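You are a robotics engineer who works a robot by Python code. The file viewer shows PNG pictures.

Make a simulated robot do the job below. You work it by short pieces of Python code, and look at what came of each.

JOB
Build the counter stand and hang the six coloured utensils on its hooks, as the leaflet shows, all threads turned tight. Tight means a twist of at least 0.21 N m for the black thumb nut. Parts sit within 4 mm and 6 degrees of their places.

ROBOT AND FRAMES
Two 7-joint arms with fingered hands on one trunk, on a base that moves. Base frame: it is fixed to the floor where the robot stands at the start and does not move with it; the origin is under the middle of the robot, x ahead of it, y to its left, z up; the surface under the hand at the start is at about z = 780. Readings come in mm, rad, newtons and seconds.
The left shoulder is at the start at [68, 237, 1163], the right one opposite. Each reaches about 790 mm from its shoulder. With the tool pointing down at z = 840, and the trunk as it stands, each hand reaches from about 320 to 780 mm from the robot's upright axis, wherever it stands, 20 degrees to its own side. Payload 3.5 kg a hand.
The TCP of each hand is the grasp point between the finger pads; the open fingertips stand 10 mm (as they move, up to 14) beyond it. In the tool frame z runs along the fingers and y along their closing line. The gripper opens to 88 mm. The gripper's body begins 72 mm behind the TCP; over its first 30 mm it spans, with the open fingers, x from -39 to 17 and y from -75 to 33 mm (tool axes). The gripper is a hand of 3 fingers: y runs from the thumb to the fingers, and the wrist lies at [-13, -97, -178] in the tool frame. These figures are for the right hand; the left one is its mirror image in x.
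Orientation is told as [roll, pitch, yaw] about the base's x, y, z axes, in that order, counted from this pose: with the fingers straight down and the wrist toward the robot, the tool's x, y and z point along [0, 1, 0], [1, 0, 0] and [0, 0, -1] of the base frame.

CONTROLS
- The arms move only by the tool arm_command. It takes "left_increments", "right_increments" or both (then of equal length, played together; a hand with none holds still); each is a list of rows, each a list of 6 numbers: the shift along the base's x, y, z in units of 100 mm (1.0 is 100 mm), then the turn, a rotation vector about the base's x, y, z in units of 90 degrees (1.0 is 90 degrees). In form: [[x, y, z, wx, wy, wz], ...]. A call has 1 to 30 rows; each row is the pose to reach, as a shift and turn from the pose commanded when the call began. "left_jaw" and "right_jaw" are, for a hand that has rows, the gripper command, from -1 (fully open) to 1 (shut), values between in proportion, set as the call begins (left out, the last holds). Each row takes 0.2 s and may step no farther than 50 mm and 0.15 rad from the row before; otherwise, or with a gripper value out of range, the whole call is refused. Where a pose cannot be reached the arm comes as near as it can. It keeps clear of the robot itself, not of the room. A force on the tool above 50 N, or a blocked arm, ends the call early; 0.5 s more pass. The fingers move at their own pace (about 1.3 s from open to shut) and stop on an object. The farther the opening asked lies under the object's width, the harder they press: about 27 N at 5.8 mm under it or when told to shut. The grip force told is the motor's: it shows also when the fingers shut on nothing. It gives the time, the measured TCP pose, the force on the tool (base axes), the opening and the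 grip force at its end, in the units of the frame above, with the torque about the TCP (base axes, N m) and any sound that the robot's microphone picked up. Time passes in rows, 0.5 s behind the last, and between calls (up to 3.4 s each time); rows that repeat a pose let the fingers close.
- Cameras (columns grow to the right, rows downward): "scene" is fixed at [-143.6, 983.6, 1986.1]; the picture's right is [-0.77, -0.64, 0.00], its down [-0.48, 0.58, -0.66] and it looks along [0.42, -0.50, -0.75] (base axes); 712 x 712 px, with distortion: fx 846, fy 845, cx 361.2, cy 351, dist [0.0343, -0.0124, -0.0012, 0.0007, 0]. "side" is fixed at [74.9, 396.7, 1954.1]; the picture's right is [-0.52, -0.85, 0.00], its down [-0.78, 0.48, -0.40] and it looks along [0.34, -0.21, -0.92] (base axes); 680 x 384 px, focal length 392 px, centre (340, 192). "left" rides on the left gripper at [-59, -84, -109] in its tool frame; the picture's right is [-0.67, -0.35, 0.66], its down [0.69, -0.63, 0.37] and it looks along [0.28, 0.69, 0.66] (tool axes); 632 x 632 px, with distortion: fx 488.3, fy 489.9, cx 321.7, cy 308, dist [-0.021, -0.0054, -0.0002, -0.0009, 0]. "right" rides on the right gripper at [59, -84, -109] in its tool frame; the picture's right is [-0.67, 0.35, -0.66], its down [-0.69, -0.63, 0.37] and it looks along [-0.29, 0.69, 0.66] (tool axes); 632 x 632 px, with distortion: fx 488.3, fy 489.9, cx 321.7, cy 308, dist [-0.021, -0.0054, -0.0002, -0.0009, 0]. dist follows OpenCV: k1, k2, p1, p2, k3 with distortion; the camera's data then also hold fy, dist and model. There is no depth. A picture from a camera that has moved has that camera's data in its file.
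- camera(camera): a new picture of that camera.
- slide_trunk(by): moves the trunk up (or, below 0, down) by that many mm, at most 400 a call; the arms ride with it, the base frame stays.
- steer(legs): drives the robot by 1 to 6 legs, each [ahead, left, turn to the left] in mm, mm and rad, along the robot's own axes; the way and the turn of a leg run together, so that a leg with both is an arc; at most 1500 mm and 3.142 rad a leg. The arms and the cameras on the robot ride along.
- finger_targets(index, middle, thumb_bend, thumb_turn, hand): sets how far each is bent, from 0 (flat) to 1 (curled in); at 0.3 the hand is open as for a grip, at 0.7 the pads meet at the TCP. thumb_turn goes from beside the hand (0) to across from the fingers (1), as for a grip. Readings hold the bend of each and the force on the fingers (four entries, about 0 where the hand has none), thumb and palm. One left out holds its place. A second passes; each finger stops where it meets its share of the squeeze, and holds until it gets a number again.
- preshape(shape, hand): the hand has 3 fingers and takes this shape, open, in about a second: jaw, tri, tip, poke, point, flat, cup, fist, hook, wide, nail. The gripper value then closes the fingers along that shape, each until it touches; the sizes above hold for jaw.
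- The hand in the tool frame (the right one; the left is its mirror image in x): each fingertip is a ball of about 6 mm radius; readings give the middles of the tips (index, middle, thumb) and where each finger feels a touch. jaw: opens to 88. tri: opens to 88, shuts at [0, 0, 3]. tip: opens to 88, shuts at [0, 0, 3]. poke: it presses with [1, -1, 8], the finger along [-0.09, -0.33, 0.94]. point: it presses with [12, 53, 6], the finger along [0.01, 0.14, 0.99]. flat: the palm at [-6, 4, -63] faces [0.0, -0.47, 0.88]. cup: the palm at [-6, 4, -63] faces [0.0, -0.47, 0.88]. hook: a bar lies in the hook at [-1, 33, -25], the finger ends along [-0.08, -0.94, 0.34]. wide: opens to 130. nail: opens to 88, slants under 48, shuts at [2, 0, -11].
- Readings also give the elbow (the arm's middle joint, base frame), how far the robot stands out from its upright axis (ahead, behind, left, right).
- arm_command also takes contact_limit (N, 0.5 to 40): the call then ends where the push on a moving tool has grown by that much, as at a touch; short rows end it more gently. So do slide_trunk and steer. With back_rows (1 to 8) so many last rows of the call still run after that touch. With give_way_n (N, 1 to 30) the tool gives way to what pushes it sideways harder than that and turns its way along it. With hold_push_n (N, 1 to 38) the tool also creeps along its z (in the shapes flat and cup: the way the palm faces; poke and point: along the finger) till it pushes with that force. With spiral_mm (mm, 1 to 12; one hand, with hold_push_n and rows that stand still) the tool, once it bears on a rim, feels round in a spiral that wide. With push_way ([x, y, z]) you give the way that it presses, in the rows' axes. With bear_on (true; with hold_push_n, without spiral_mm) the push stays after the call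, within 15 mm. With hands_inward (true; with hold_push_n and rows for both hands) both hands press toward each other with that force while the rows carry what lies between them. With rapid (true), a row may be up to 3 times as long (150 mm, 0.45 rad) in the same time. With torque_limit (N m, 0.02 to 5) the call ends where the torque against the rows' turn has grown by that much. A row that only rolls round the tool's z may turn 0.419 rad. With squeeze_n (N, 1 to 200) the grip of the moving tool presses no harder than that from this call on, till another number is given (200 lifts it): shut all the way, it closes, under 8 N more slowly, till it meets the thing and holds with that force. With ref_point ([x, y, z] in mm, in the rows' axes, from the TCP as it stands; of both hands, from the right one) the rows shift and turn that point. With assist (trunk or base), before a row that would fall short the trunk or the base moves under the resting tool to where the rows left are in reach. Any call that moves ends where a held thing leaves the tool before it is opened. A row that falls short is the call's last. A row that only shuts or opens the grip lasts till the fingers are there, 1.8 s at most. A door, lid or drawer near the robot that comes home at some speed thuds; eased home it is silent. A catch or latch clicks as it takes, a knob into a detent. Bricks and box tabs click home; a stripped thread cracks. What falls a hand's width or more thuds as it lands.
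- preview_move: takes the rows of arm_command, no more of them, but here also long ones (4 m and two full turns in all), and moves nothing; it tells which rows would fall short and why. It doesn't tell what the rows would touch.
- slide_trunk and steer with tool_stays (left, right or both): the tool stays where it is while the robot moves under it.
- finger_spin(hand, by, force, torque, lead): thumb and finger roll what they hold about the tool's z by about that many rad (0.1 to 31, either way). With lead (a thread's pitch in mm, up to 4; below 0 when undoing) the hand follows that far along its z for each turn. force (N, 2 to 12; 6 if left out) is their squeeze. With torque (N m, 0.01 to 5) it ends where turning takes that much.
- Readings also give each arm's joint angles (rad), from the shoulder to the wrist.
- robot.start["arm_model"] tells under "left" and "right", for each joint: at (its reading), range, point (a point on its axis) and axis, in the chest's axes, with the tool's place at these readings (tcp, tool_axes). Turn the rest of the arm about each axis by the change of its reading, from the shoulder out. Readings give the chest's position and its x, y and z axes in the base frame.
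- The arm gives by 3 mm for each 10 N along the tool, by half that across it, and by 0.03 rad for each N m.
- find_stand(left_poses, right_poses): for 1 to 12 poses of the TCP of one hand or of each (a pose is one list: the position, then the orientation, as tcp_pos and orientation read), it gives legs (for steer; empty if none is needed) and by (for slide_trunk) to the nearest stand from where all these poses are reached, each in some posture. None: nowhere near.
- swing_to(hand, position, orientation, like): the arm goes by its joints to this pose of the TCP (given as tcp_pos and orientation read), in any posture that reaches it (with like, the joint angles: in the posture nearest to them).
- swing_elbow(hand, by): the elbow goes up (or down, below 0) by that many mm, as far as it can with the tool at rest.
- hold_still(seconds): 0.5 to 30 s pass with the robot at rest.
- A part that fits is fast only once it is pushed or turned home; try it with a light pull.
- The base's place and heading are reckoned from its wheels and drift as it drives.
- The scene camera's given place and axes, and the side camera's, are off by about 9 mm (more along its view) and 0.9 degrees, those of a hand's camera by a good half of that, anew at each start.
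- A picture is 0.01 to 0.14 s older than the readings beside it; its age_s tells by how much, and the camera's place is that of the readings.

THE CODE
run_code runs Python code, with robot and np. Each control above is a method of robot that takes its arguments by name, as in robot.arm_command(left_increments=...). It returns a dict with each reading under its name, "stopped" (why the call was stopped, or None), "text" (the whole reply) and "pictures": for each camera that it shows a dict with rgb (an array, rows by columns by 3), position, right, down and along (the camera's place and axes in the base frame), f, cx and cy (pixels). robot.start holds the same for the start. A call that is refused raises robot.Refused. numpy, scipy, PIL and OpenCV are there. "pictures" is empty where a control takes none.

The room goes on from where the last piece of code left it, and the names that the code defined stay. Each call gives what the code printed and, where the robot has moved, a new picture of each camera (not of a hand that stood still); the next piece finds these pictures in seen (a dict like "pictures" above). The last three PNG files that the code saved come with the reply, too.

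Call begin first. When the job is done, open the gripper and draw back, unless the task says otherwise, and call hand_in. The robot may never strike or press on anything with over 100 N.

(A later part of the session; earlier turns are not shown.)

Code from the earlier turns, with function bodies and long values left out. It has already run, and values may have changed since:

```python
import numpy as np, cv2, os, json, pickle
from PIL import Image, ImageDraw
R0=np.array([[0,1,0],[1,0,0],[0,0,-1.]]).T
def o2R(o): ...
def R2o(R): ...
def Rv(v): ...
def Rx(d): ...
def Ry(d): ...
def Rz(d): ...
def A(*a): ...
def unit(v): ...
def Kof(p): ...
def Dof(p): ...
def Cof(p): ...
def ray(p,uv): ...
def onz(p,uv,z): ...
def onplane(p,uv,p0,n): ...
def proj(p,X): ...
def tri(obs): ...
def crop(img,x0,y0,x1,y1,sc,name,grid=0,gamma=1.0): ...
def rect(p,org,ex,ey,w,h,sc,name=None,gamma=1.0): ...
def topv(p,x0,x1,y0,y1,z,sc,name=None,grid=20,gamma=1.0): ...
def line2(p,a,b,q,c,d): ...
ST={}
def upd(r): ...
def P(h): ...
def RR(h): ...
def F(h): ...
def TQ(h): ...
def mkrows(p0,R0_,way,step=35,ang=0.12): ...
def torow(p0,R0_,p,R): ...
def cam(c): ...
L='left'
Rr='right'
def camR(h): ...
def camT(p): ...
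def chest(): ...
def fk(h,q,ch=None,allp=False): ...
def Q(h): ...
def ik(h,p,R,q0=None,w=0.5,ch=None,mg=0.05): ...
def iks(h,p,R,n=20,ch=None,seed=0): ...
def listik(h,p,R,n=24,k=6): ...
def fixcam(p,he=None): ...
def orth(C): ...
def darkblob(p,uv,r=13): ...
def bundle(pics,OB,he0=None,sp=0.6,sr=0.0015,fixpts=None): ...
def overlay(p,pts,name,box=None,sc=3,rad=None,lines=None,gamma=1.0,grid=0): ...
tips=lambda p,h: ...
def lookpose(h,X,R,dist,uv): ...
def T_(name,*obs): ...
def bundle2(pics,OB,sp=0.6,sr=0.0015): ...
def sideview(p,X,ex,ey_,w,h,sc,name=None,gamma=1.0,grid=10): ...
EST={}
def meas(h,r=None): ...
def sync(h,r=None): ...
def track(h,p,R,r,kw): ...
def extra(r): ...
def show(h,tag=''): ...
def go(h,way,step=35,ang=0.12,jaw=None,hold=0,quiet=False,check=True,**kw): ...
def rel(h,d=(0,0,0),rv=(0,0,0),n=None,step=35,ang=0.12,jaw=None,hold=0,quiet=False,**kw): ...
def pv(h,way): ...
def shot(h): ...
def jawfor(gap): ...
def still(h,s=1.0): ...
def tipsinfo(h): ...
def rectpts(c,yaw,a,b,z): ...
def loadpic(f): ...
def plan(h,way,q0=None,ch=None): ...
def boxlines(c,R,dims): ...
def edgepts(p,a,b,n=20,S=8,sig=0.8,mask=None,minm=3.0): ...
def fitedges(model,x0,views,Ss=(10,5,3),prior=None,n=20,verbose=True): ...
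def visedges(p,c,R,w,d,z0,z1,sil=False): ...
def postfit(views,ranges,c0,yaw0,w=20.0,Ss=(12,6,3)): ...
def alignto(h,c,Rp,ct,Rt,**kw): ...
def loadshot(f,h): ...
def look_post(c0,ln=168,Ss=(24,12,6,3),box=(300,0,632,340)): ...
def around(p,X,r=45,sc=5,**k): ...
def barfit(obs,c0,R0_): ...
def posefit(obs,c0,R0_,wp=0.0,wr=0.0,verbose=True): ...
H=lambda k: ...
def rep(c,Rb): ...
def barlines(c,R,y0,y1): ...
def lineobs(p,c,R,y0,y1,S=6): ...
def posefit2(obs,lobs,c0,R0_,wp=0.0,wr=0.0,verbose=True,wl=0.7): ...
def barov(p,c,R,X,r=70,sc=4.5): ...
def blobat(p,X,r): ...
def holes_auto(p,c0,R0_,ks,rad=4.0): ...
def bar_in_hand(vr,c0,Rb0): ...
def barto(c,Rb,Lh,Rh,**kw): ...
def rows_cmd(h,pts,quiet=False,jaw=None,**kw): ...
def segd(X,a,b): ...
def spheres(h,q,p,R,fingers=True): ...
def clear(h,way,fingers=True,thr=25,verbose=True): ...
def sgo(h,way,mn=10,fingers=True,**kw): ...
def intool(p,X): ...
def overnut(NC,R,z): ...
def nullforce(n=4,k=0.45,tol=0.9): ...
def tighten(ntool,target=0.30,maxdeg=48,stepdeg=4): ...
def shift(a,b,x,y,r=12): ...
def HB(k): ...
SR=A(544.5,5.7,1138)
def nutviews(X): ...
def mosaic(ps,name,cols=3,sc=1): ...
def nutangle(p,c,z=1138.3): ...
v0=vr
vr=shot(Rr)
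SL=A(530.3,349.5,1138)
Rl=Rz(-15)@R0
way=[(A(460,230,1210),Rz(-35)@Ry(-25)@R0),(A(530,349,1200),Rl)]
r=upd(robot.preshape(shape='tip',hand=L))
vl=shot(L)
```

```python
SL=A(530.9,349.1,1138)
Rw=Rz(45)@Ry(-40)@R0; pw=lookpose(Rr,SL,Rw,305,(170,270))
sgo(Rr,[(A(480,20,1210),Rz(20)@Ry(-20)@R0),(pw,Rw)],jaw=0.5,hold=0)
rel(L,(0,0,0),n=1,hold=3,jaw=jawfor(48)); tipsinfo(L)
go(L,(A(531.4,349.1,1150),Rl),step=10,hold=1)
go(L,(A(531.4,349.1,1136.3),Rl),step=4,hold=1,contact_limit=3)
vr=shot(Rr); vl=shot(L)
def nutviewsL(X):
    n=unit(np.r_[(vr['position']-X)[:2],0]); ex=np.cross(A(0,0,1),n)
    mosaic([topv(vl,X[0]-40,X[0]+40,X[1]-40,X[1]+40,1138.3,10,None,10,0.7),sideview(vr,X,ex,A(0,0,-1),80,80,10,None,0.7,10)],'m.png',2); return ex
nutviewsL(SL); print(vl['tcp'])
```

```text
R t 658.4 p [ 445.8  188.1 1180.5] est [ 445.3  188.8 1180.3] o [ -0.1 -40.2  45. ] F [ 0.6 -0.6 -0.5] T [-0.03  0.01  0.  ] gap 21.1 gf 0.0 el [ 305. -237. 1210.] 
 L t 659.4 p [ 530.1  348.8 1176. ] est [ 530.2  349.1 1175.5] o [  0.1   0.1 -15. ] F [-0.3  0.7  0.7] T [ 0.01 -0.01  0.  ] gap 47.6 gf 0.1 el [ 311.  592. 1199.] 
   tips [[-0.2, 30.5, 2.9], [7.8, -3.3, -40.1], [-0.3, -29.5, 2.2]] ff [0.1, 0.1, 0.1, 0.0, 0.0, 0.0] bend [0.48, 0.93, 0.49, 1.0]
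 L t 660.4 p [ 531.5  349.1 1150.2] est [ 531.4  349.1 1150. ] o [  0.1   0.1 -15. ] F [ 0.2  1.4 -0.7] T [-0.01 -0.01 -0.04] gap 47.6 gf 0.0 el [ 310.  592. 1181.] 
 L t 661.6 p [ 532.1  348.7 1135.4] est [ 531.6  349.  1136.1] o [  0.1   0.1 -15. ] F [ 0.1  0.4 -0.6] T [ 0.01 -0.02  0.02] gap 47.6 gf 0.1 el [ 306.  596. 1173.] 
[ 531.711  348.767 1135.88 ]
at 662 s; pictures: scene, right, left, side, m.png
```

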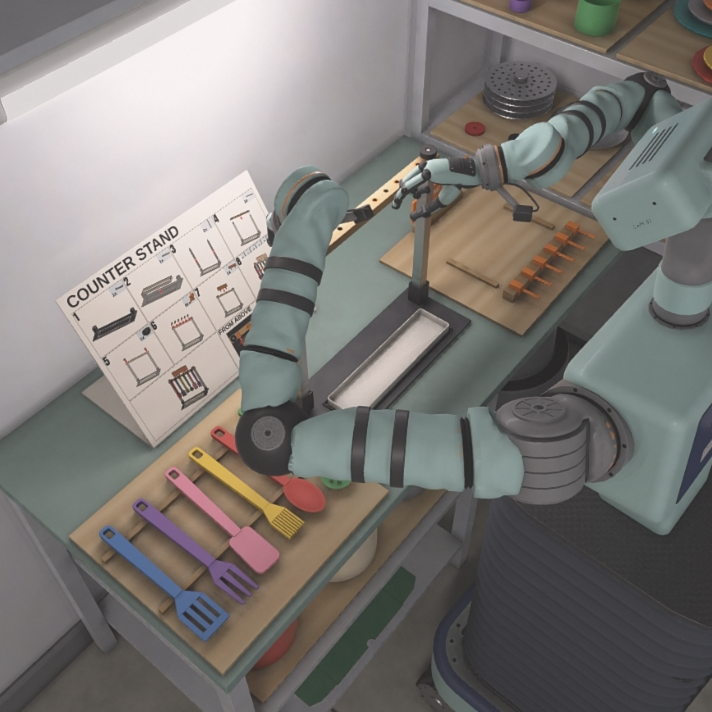

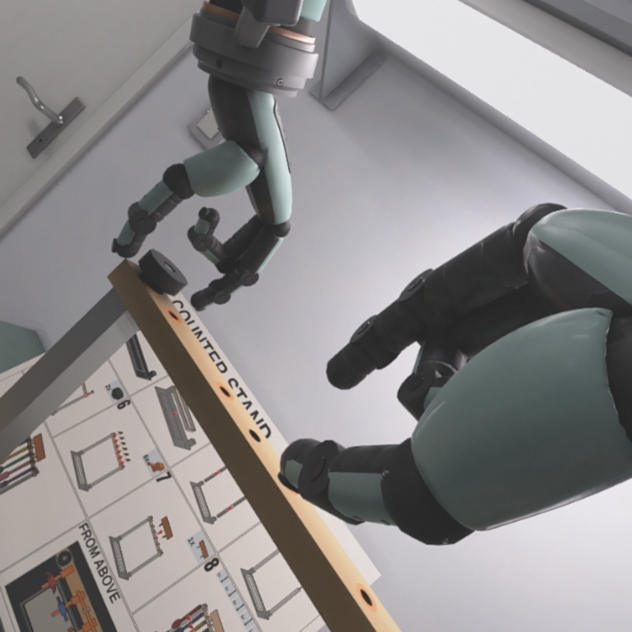

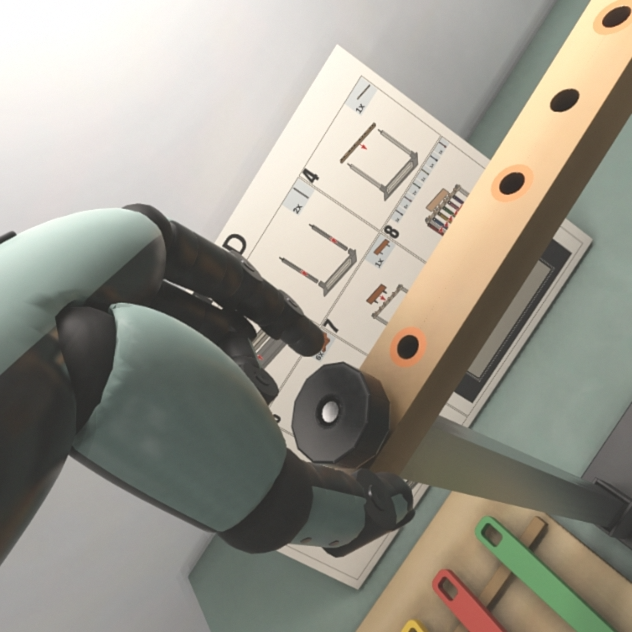

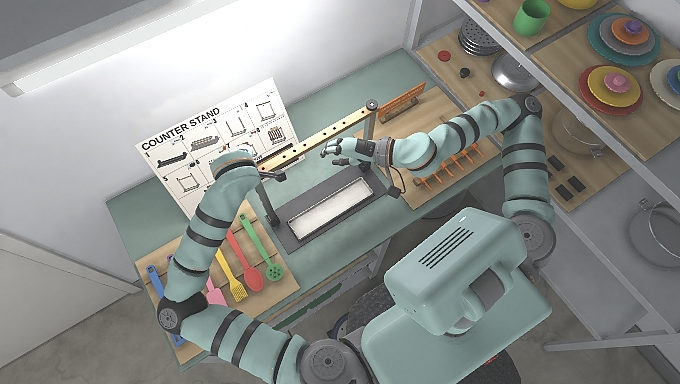

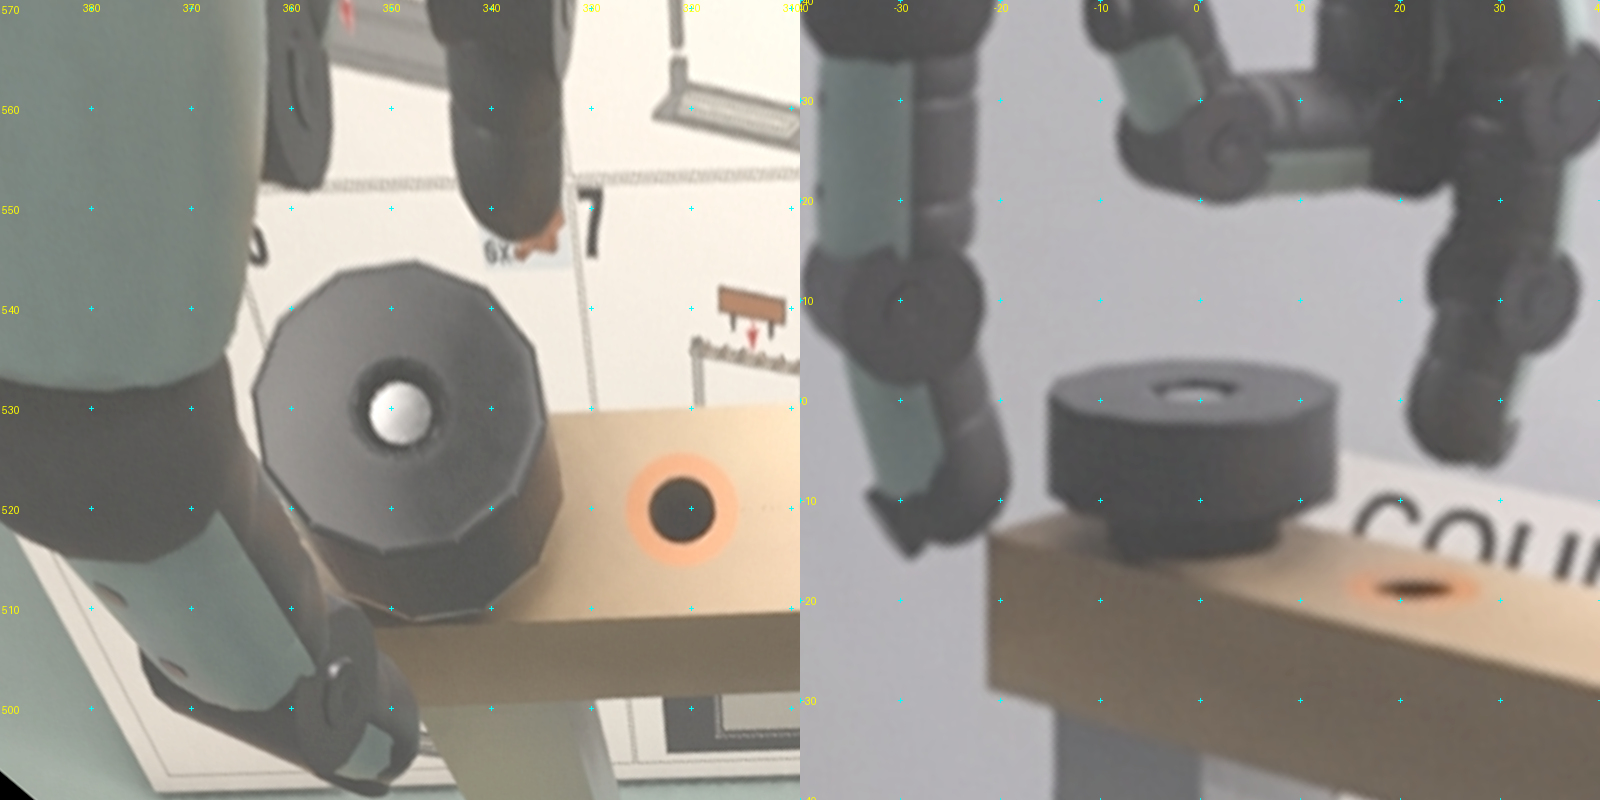

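```python
v0=vl
r=upd(robot.finger_spin(hand=L,by=1.2,force=12,lead=1.25,torque=0.3)); sync(L); show(L); extra(r); tipsinfo(L)
vr=shot(Rr); vl=shot(L); nutviewsL(SL); mosaic([nutangle(v0,SL),nutangle(vl,SL)],'a.png',2)
```

```text
L t 677.0 p [ 531.7  348.4 1135.4] est [ 531.7  348.4 1135.4] o [  0.1   0.1 -15. ] F [-0.1 -0.8 -0.5] T [ 0.01 -0.04 -0.01] gap 32.9 gf 0.1 el [ 306.  596. 1173.] 
   | fingers rolled: 1.187 / strokes: 6
   tips [[-0.1, 21.1, 2.8], [7.3, -2.3, -43.2], [0.1, -24.1, 2.2]] ff [0.0, 0.0, 0.0, 0.0, 0.0, 0.1] bend [0.56, 0.95, 0.55, 1.0]
at 677 s; pictures: scene, left, side, m.png, a.png
```

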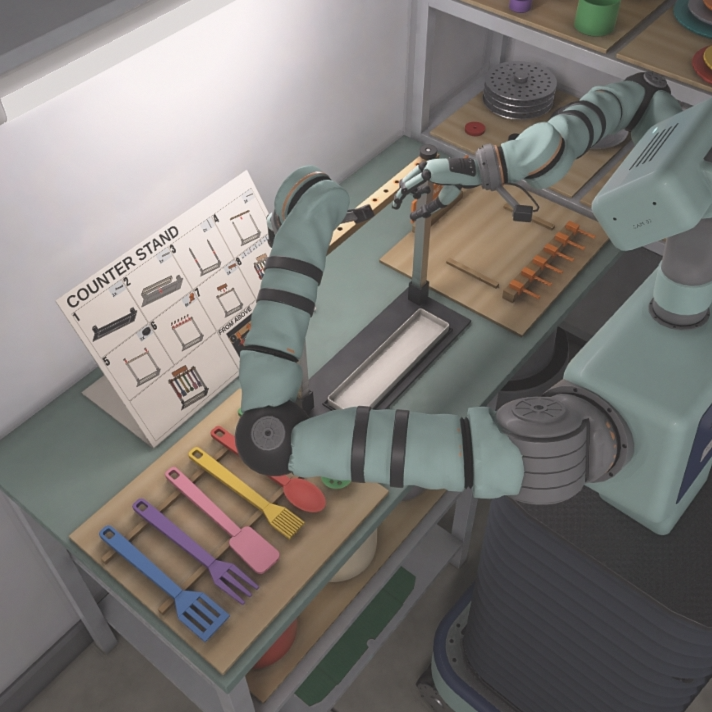

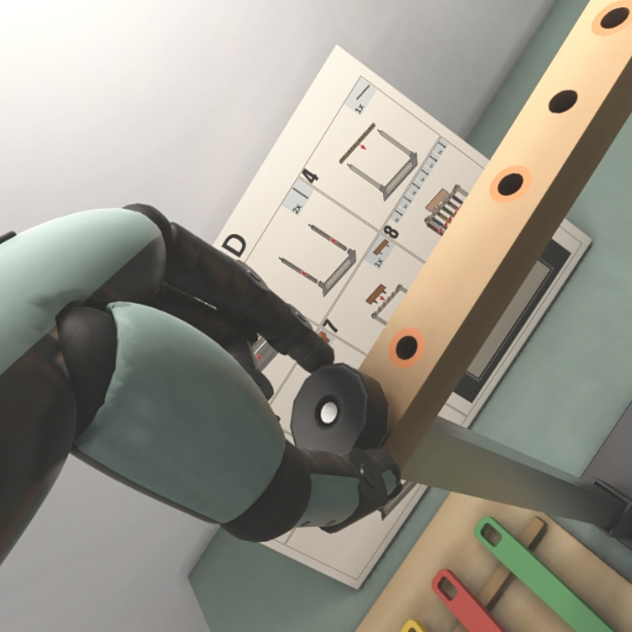

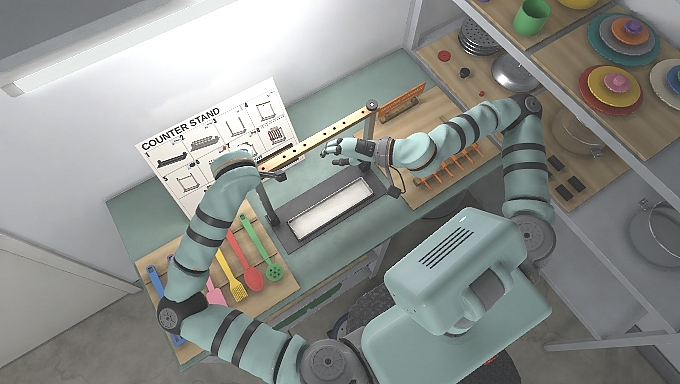

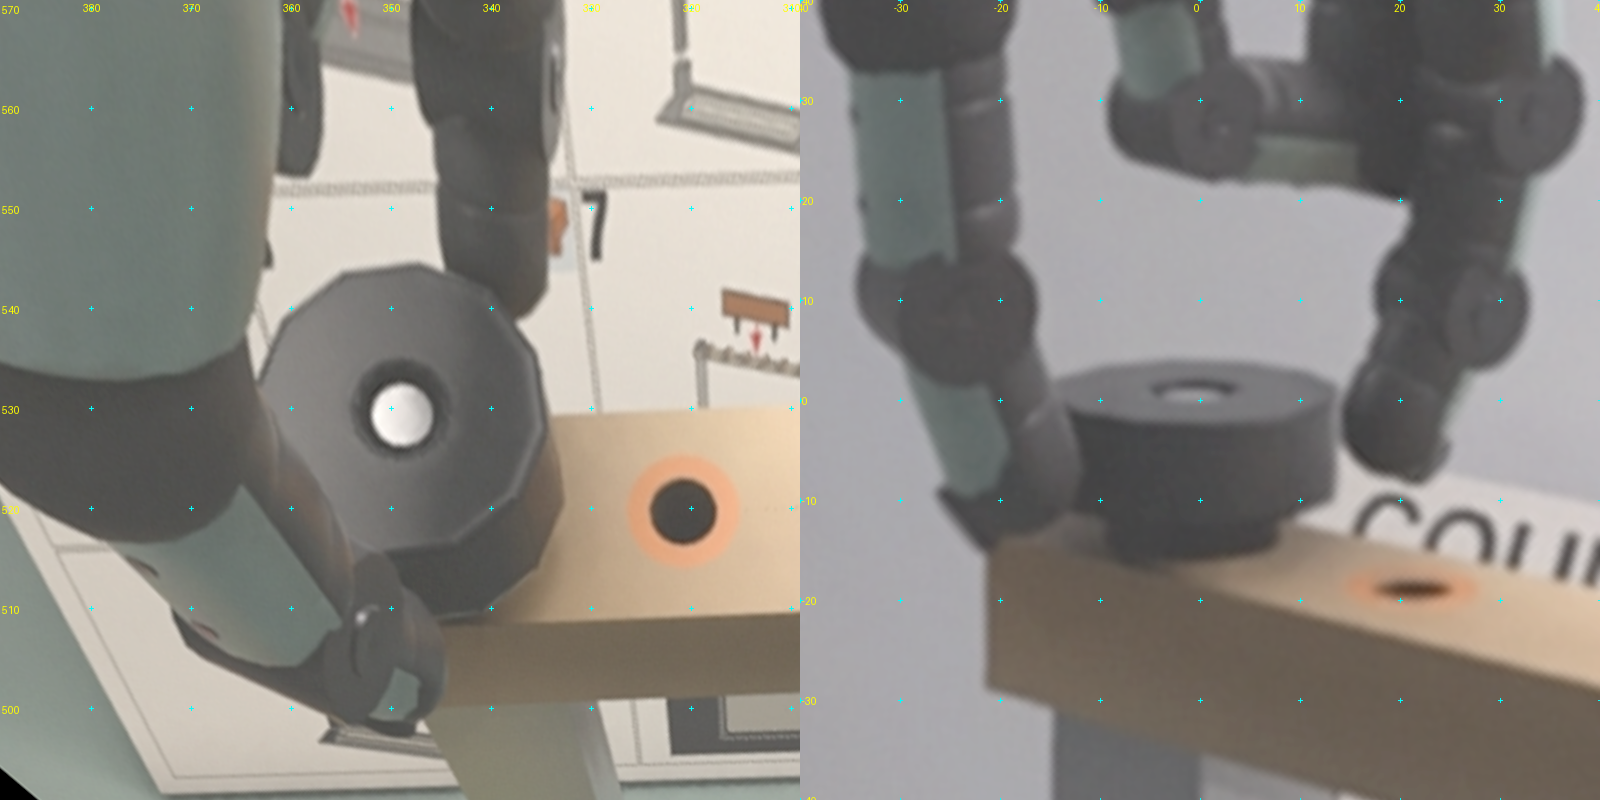

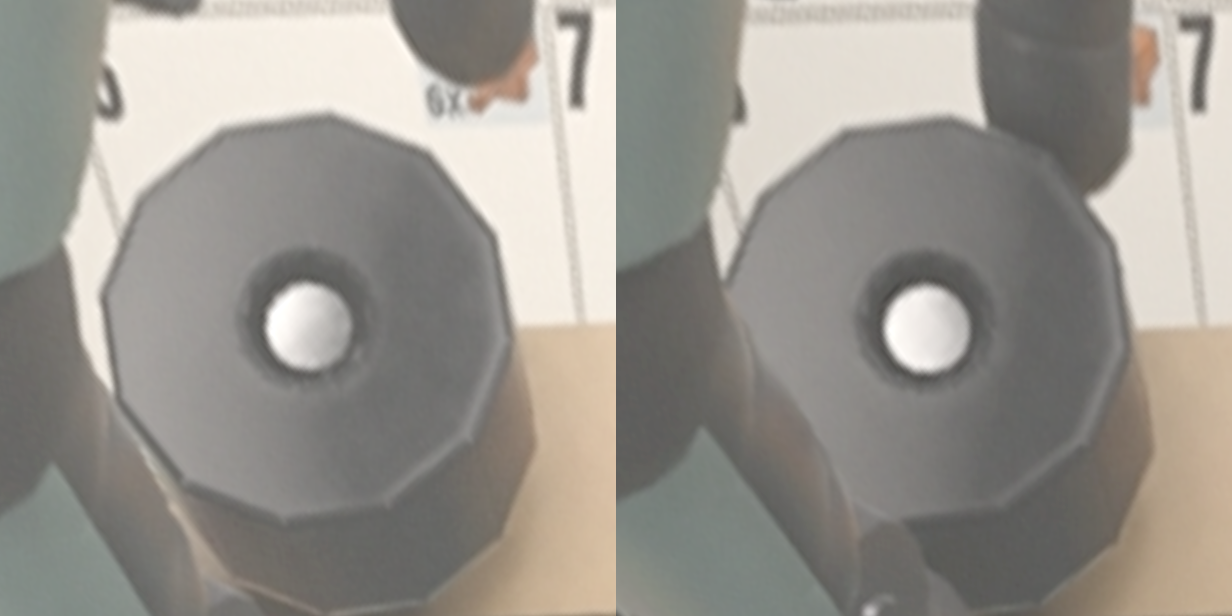

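```python
v0=vl
r=upd(robot.finger_spin(hand=L,by=3,force=12,lead=1.25,torque=0.3)); sync(L); show(L); extra(r); tipsinfo(L)
vr=shot(Rr); vl=shot(L); nutviewsL(SL); mosaic([nutangle(v0,SL),nutangle(vl,SL)],'a.png',2)
```

```text
L t 695.9 p [ 531.9  348.8 1135.4] est [ 531.9  348.8 1135.4] o [  0.1   0.1 -15. ] F [ 0.9  0.1 -0.9] T [ 0.03 -0.01  0.01] gap 32.3 gf 0.1 el [ 308.  597. 1172.] 
   | fingers rolled: 3.002 / strokes: 8
   tips [[0.7, 23.2, 3.9], [7.1, -2.4, -42.5], [-0.7, -23.7, 2.4]] ff [0.0, 0.1, 0.0, 0.1, 0.1, 0.0] bend [0.54, 0.95, 0.54, 1.0]
at 696 s; pictures: scene, side, m.png, a.png
```

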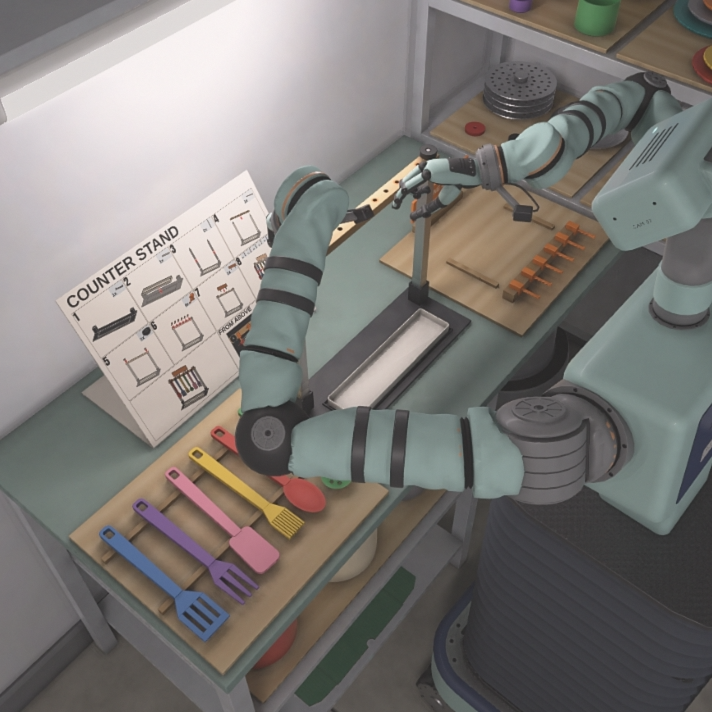

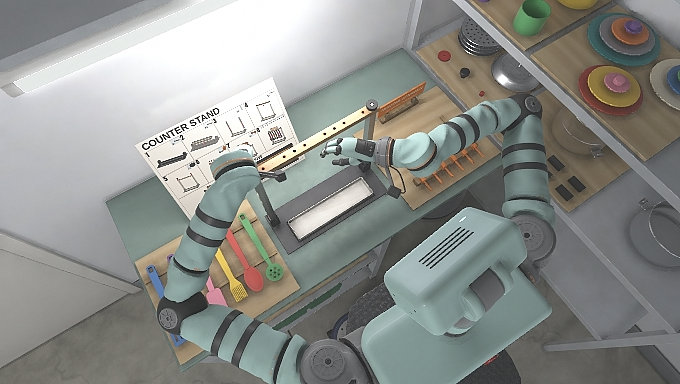

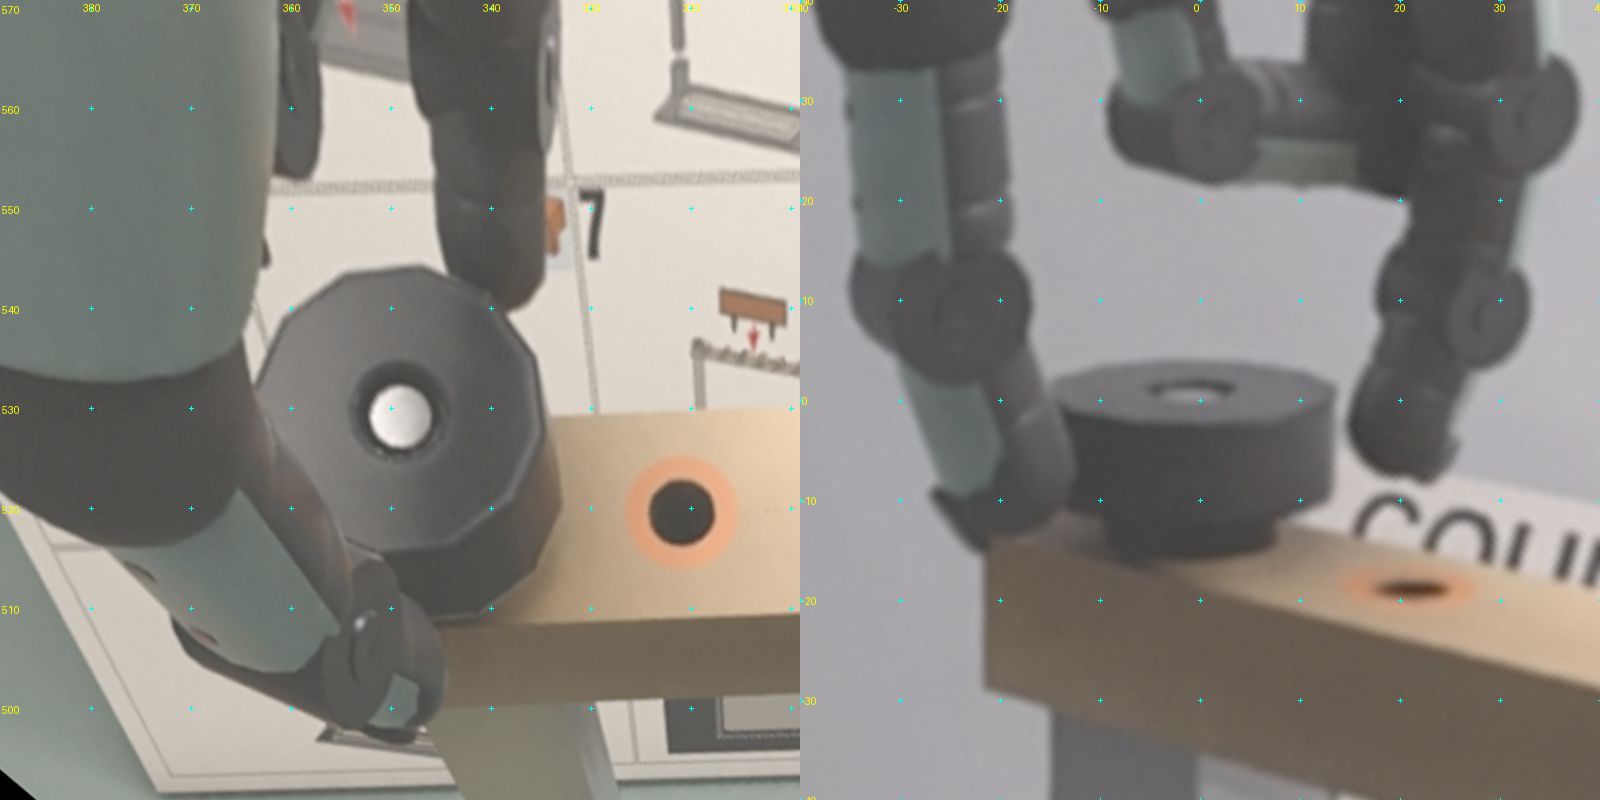

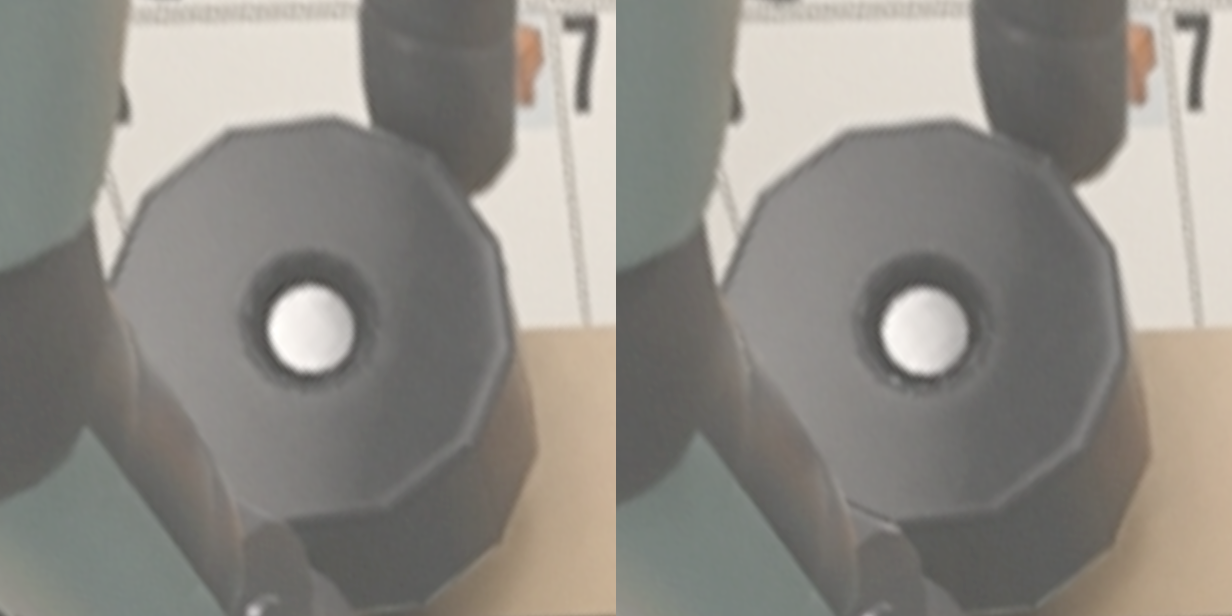

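```python
rel(L,(0,0,0),n=1,hold=3,jaw=jawfor(44),quiet=True)
go(L,(A(530.6,349.2,1136.2),Rz(9)@R0),hold=2,step=3,ang=0.1)
def meanft(h,n=2):
    T=[];Fo=[]
    for i in range(n):
        r=upd(robot.hold_still(seconds=0.5)); T.append(TQ(h)); Fo.append(F(h))
    return np.mean(Fo,0),np.mean(T,0)
F0,T0=meanft(L,4); print('zero',F0,T0)
rel(L,(0,0,0),n=1,hold=6,jaw=1,squeeze_n=27); tipsinfo(L)
print(meanft(L,3))
vr=shot(Rr); vl=shot(L); nutviewsL(SL)
```

```text
L t 698.7 p [ 530.7  349.5 1137.8] est [ 530.6  349.3 1136.6] o [-0.1 -0.1  8.9] F [0.7 0.2 0.2] T [ 0.01 -0.01  0.03] gap 43.8 gf 0.1 el [ 317.  587. 1208.] 
zero [ 0.175 -0.175  0.3  ] [-0.005 -0.018  0.005]
 L t 703.4 p [ 531.   349.4 1137.3] est [ 530.7  349.3 1136.8] o [-0.1 -0.1  8.8] F [-0.2 -0.4 -0.5] T [ 0.02  0.01 -0.04] gap 19.4 gf 26.5 el [ 311.  587. 1209.] 
   tips [[-0.1, 15.3, 2.6], [7.2, -2.3, -49.5], [0.0, -19.1, 2.5]] ff [26.1, 0.1, 0.0, 0.0, 26.1, 0.0] bend [0.61, 1.0, 0.58, 1.0]
(array([-0.1  ,  0.3  ,  0.067]), array([ 0.01 , -0.01 , -0.023]))
at 705 s; pictures: scene, left, side, m.png
```

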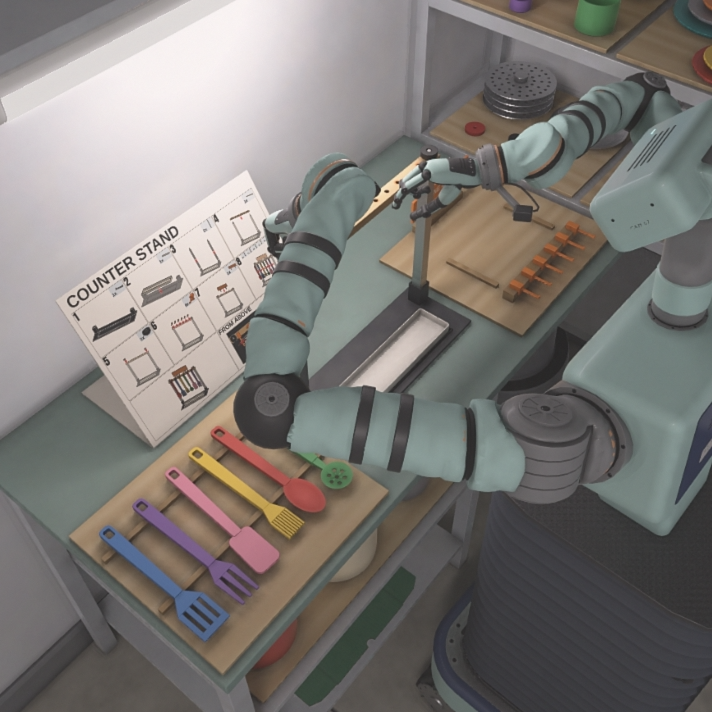

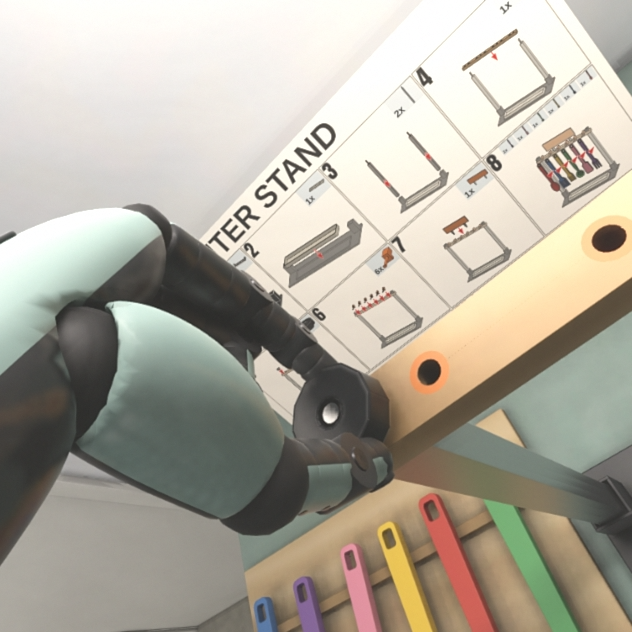

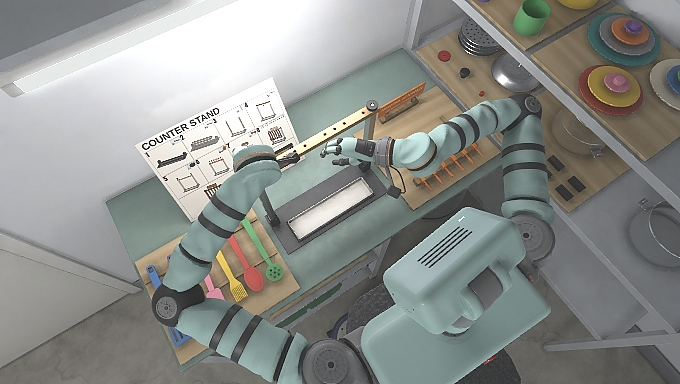

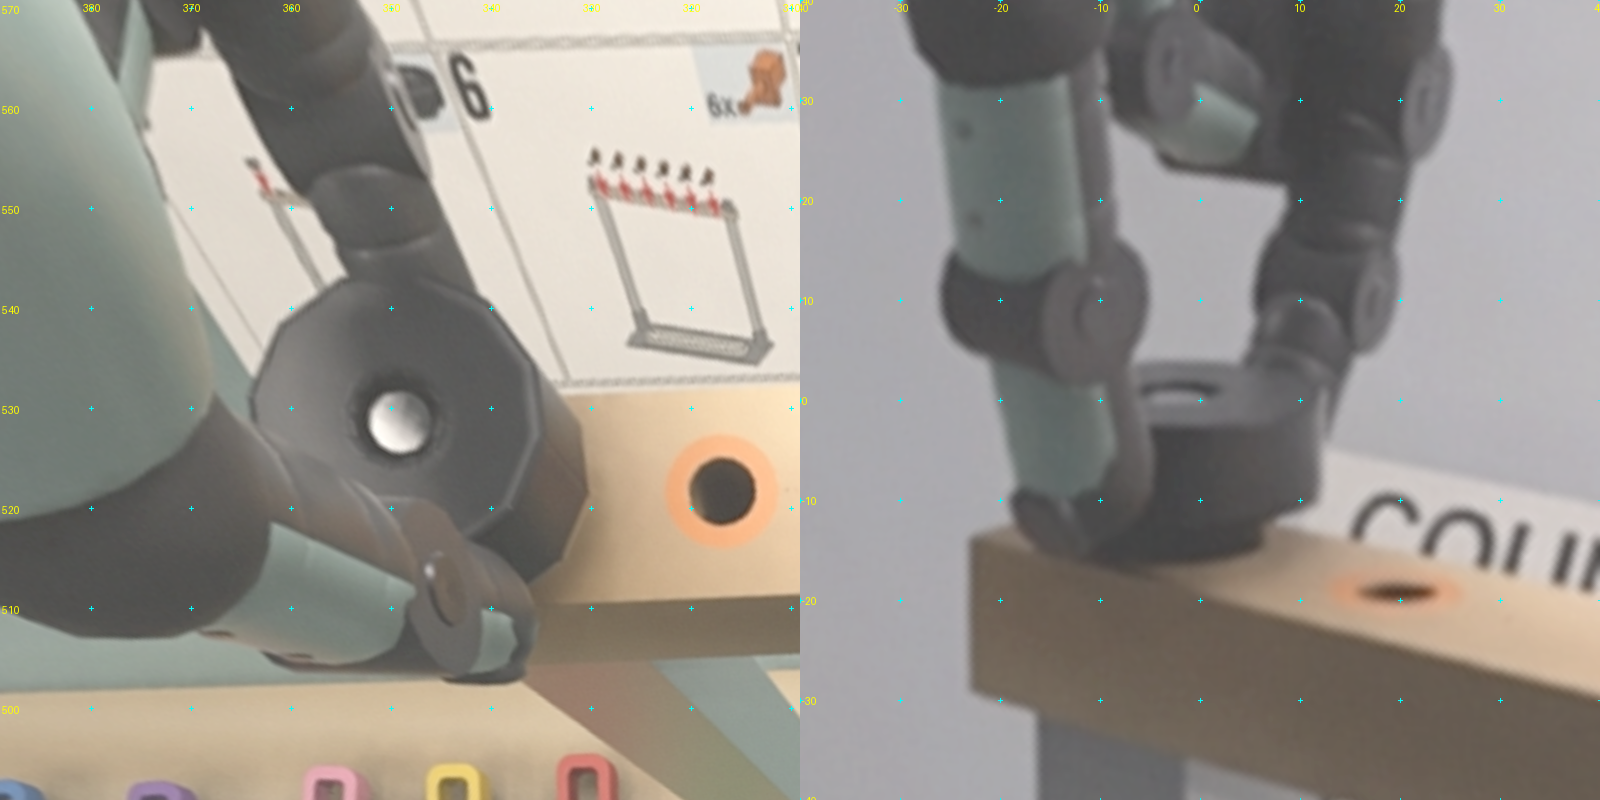

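```python
def twist(h,ntool,target=0.3,maxdeg=30,sd=3):
    tot=0
    while tot<maxdeg:
        rp=list(EST[h][1]@A(*ntool))
        r=rel(h,(0,0,0),(0,0,-sd),n=1,quiet=True,ref_point=rp); tot+=sd
        f,t=meanft(h,2); tp=np.array(ST[h+'_fingertips'])
        print(tot,'Tz %.3f'%t[2],'F',f.round(1),'gap',ST[h+'_finger_gap'],'gf',ST[h+'_grip_force'],'idx',tp[0],'th',tp[2],r['stopped'] or '')
        if r['stopped'] or t[2]>=target or np.hypot(f[0],f[1])>2.5: break
    return tot
tot=twist(L,(0,-1.9,0),0.3,24)
vr=shot(Rr); vl=shot(L); nutviewsL(SL)
```

```text
3 Tz 0.055 F [-0.2  0.4 -0.4] gap 19.2 gf 27.1 idx [-0.1 15.3  2.6] th [ -1.1 -18.9   1.9] 
6 Tz 0.095 F [0.2 0.8 0.4] gap 19.3 gf 26.7 idx [-0.1 15.3  2.6] th [ -2.  -19.    2.4] 
9 Tz 0.165 F [ 0.3  1.9 -0.2] gap 19.3 gf 26.7 idx [-0.3 15.5  3. ] th [ -2.  -19.    2.4] 
12 Tz 0.280 F [-0.   2.   0.5] gap 19.3 gf 27.1 idx [-0.3 15.5  3. ] th [ -2.  -19.    2.4] 
15 Tz 0.275 F [ 0.3  0.3 -1.6] gap 19.2 gf 27.2 idx [-0.3 15.5  3. ] th [ -1.3 -19.4   1.9] 
18 Tz 0.315 F [ 0. -0. -1.] gap 19.6 gf 27.3 idx [-1.8 15.6  3.2] th [  0.6 -19.5   2.1]
at 715 s; pictures: scene, left, side, m.png
```

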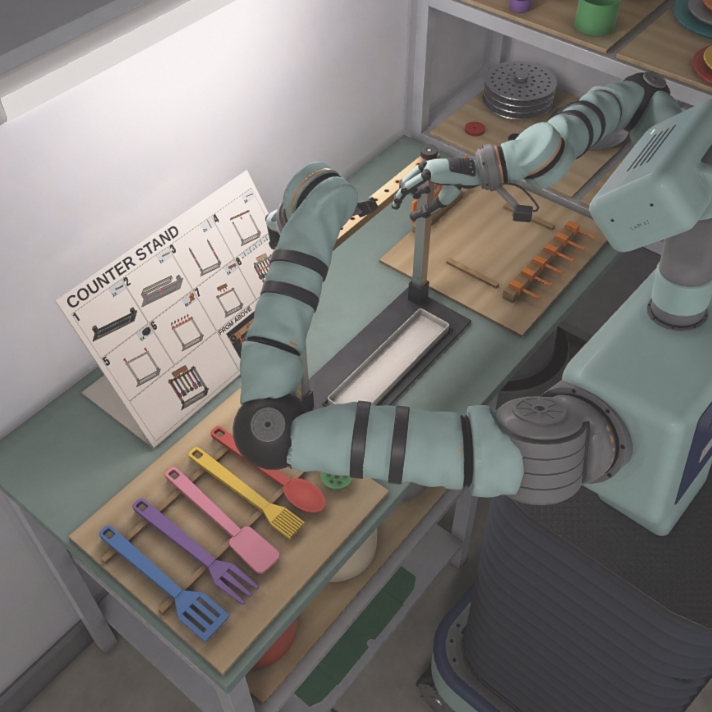

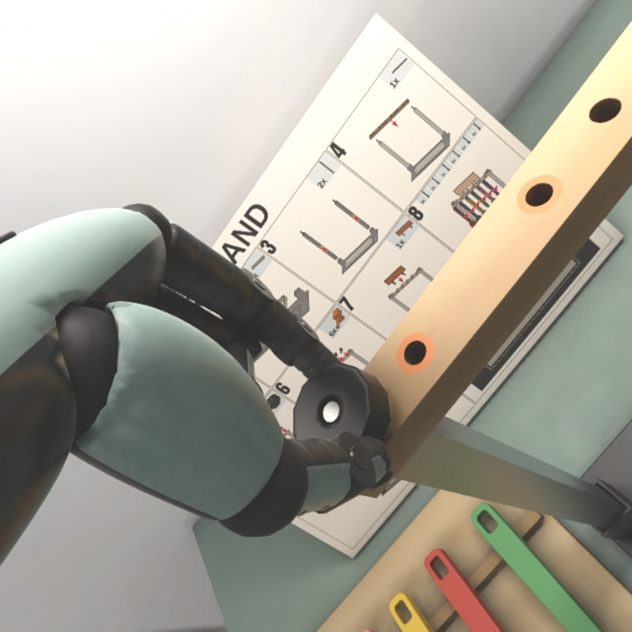

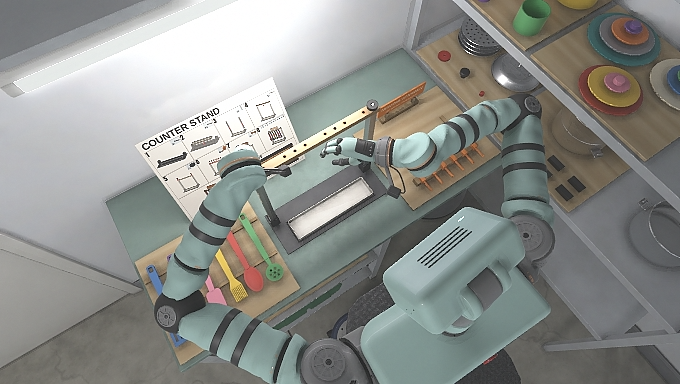

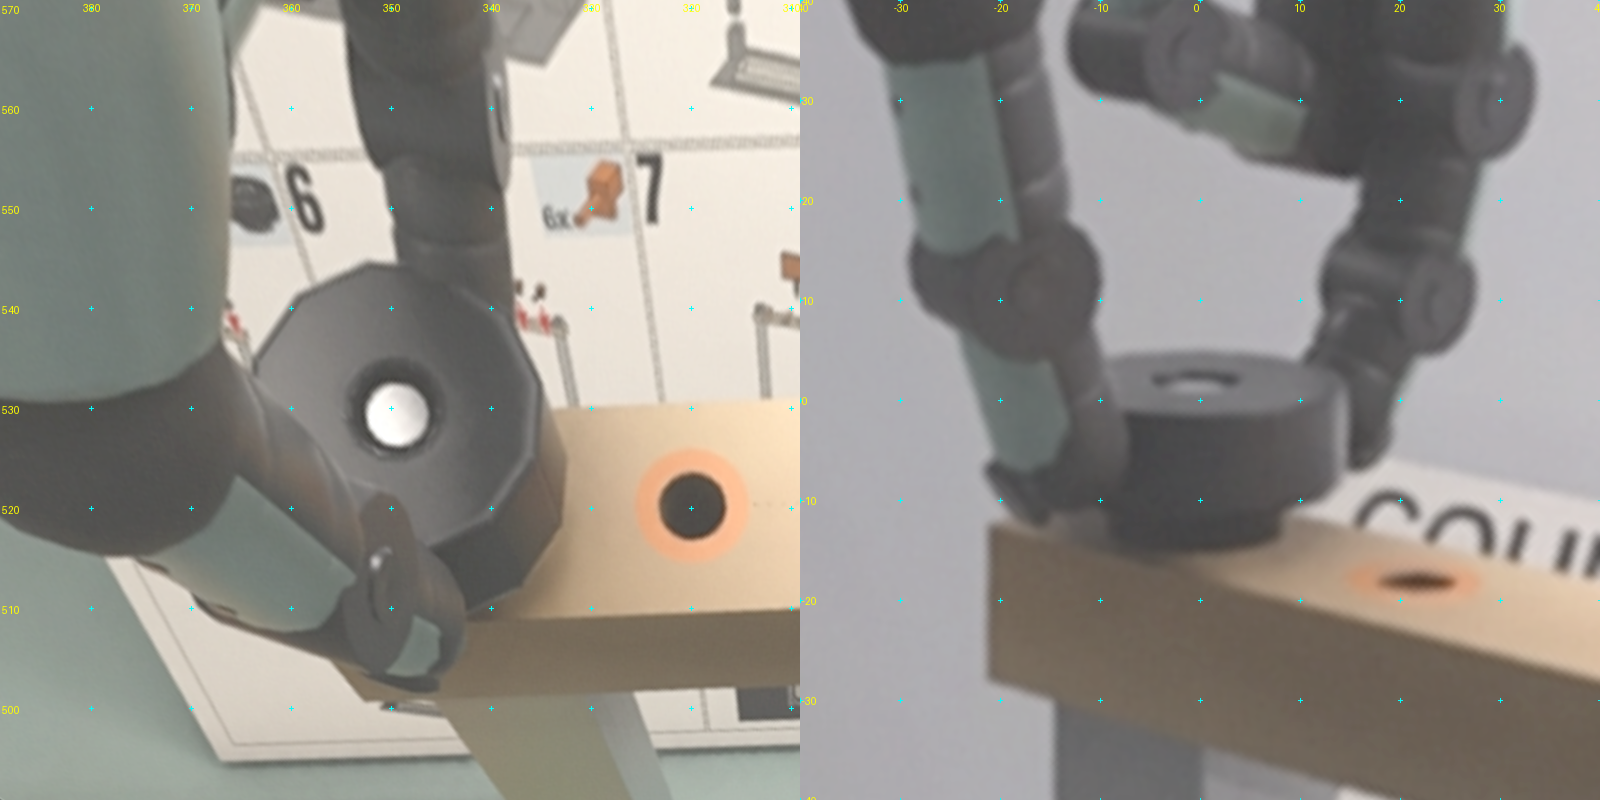

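```python
print(meanft(L,4))
rel(L,(0,0,-1),(0,0,4),n=2,quiet=True); print(meanft(L,2))
rel(L,(0,0,0),n=1,hold=4,jaw=jawfor(48),quiet=True)
rel(L,(0,0,25),n=3)
vr=shot(Rr); vl=shot(L); nutviewsL(SL)
```

```text
(array([ 0.125,  0.375, -0.975]), array([ 0.022, -0.055,  0.307]))
(array([ 0.25,  0.9 , -0.4 ]), array([ 0.01 , -0.04 ,  0.205]))
 L t 722.3 p [ 530.5  347.9 1163.6] est [ 530.5  348.3 1162.3] o [-0.2  0.2 -5.3] F [ 1.3 -0.7  0. ] T [-0.02 -0.03  0.01] gap 49.8 gf 0.0 el [ 314.  592. 1202.]
at 722 s; pictures: scene, left, side, m.png
```

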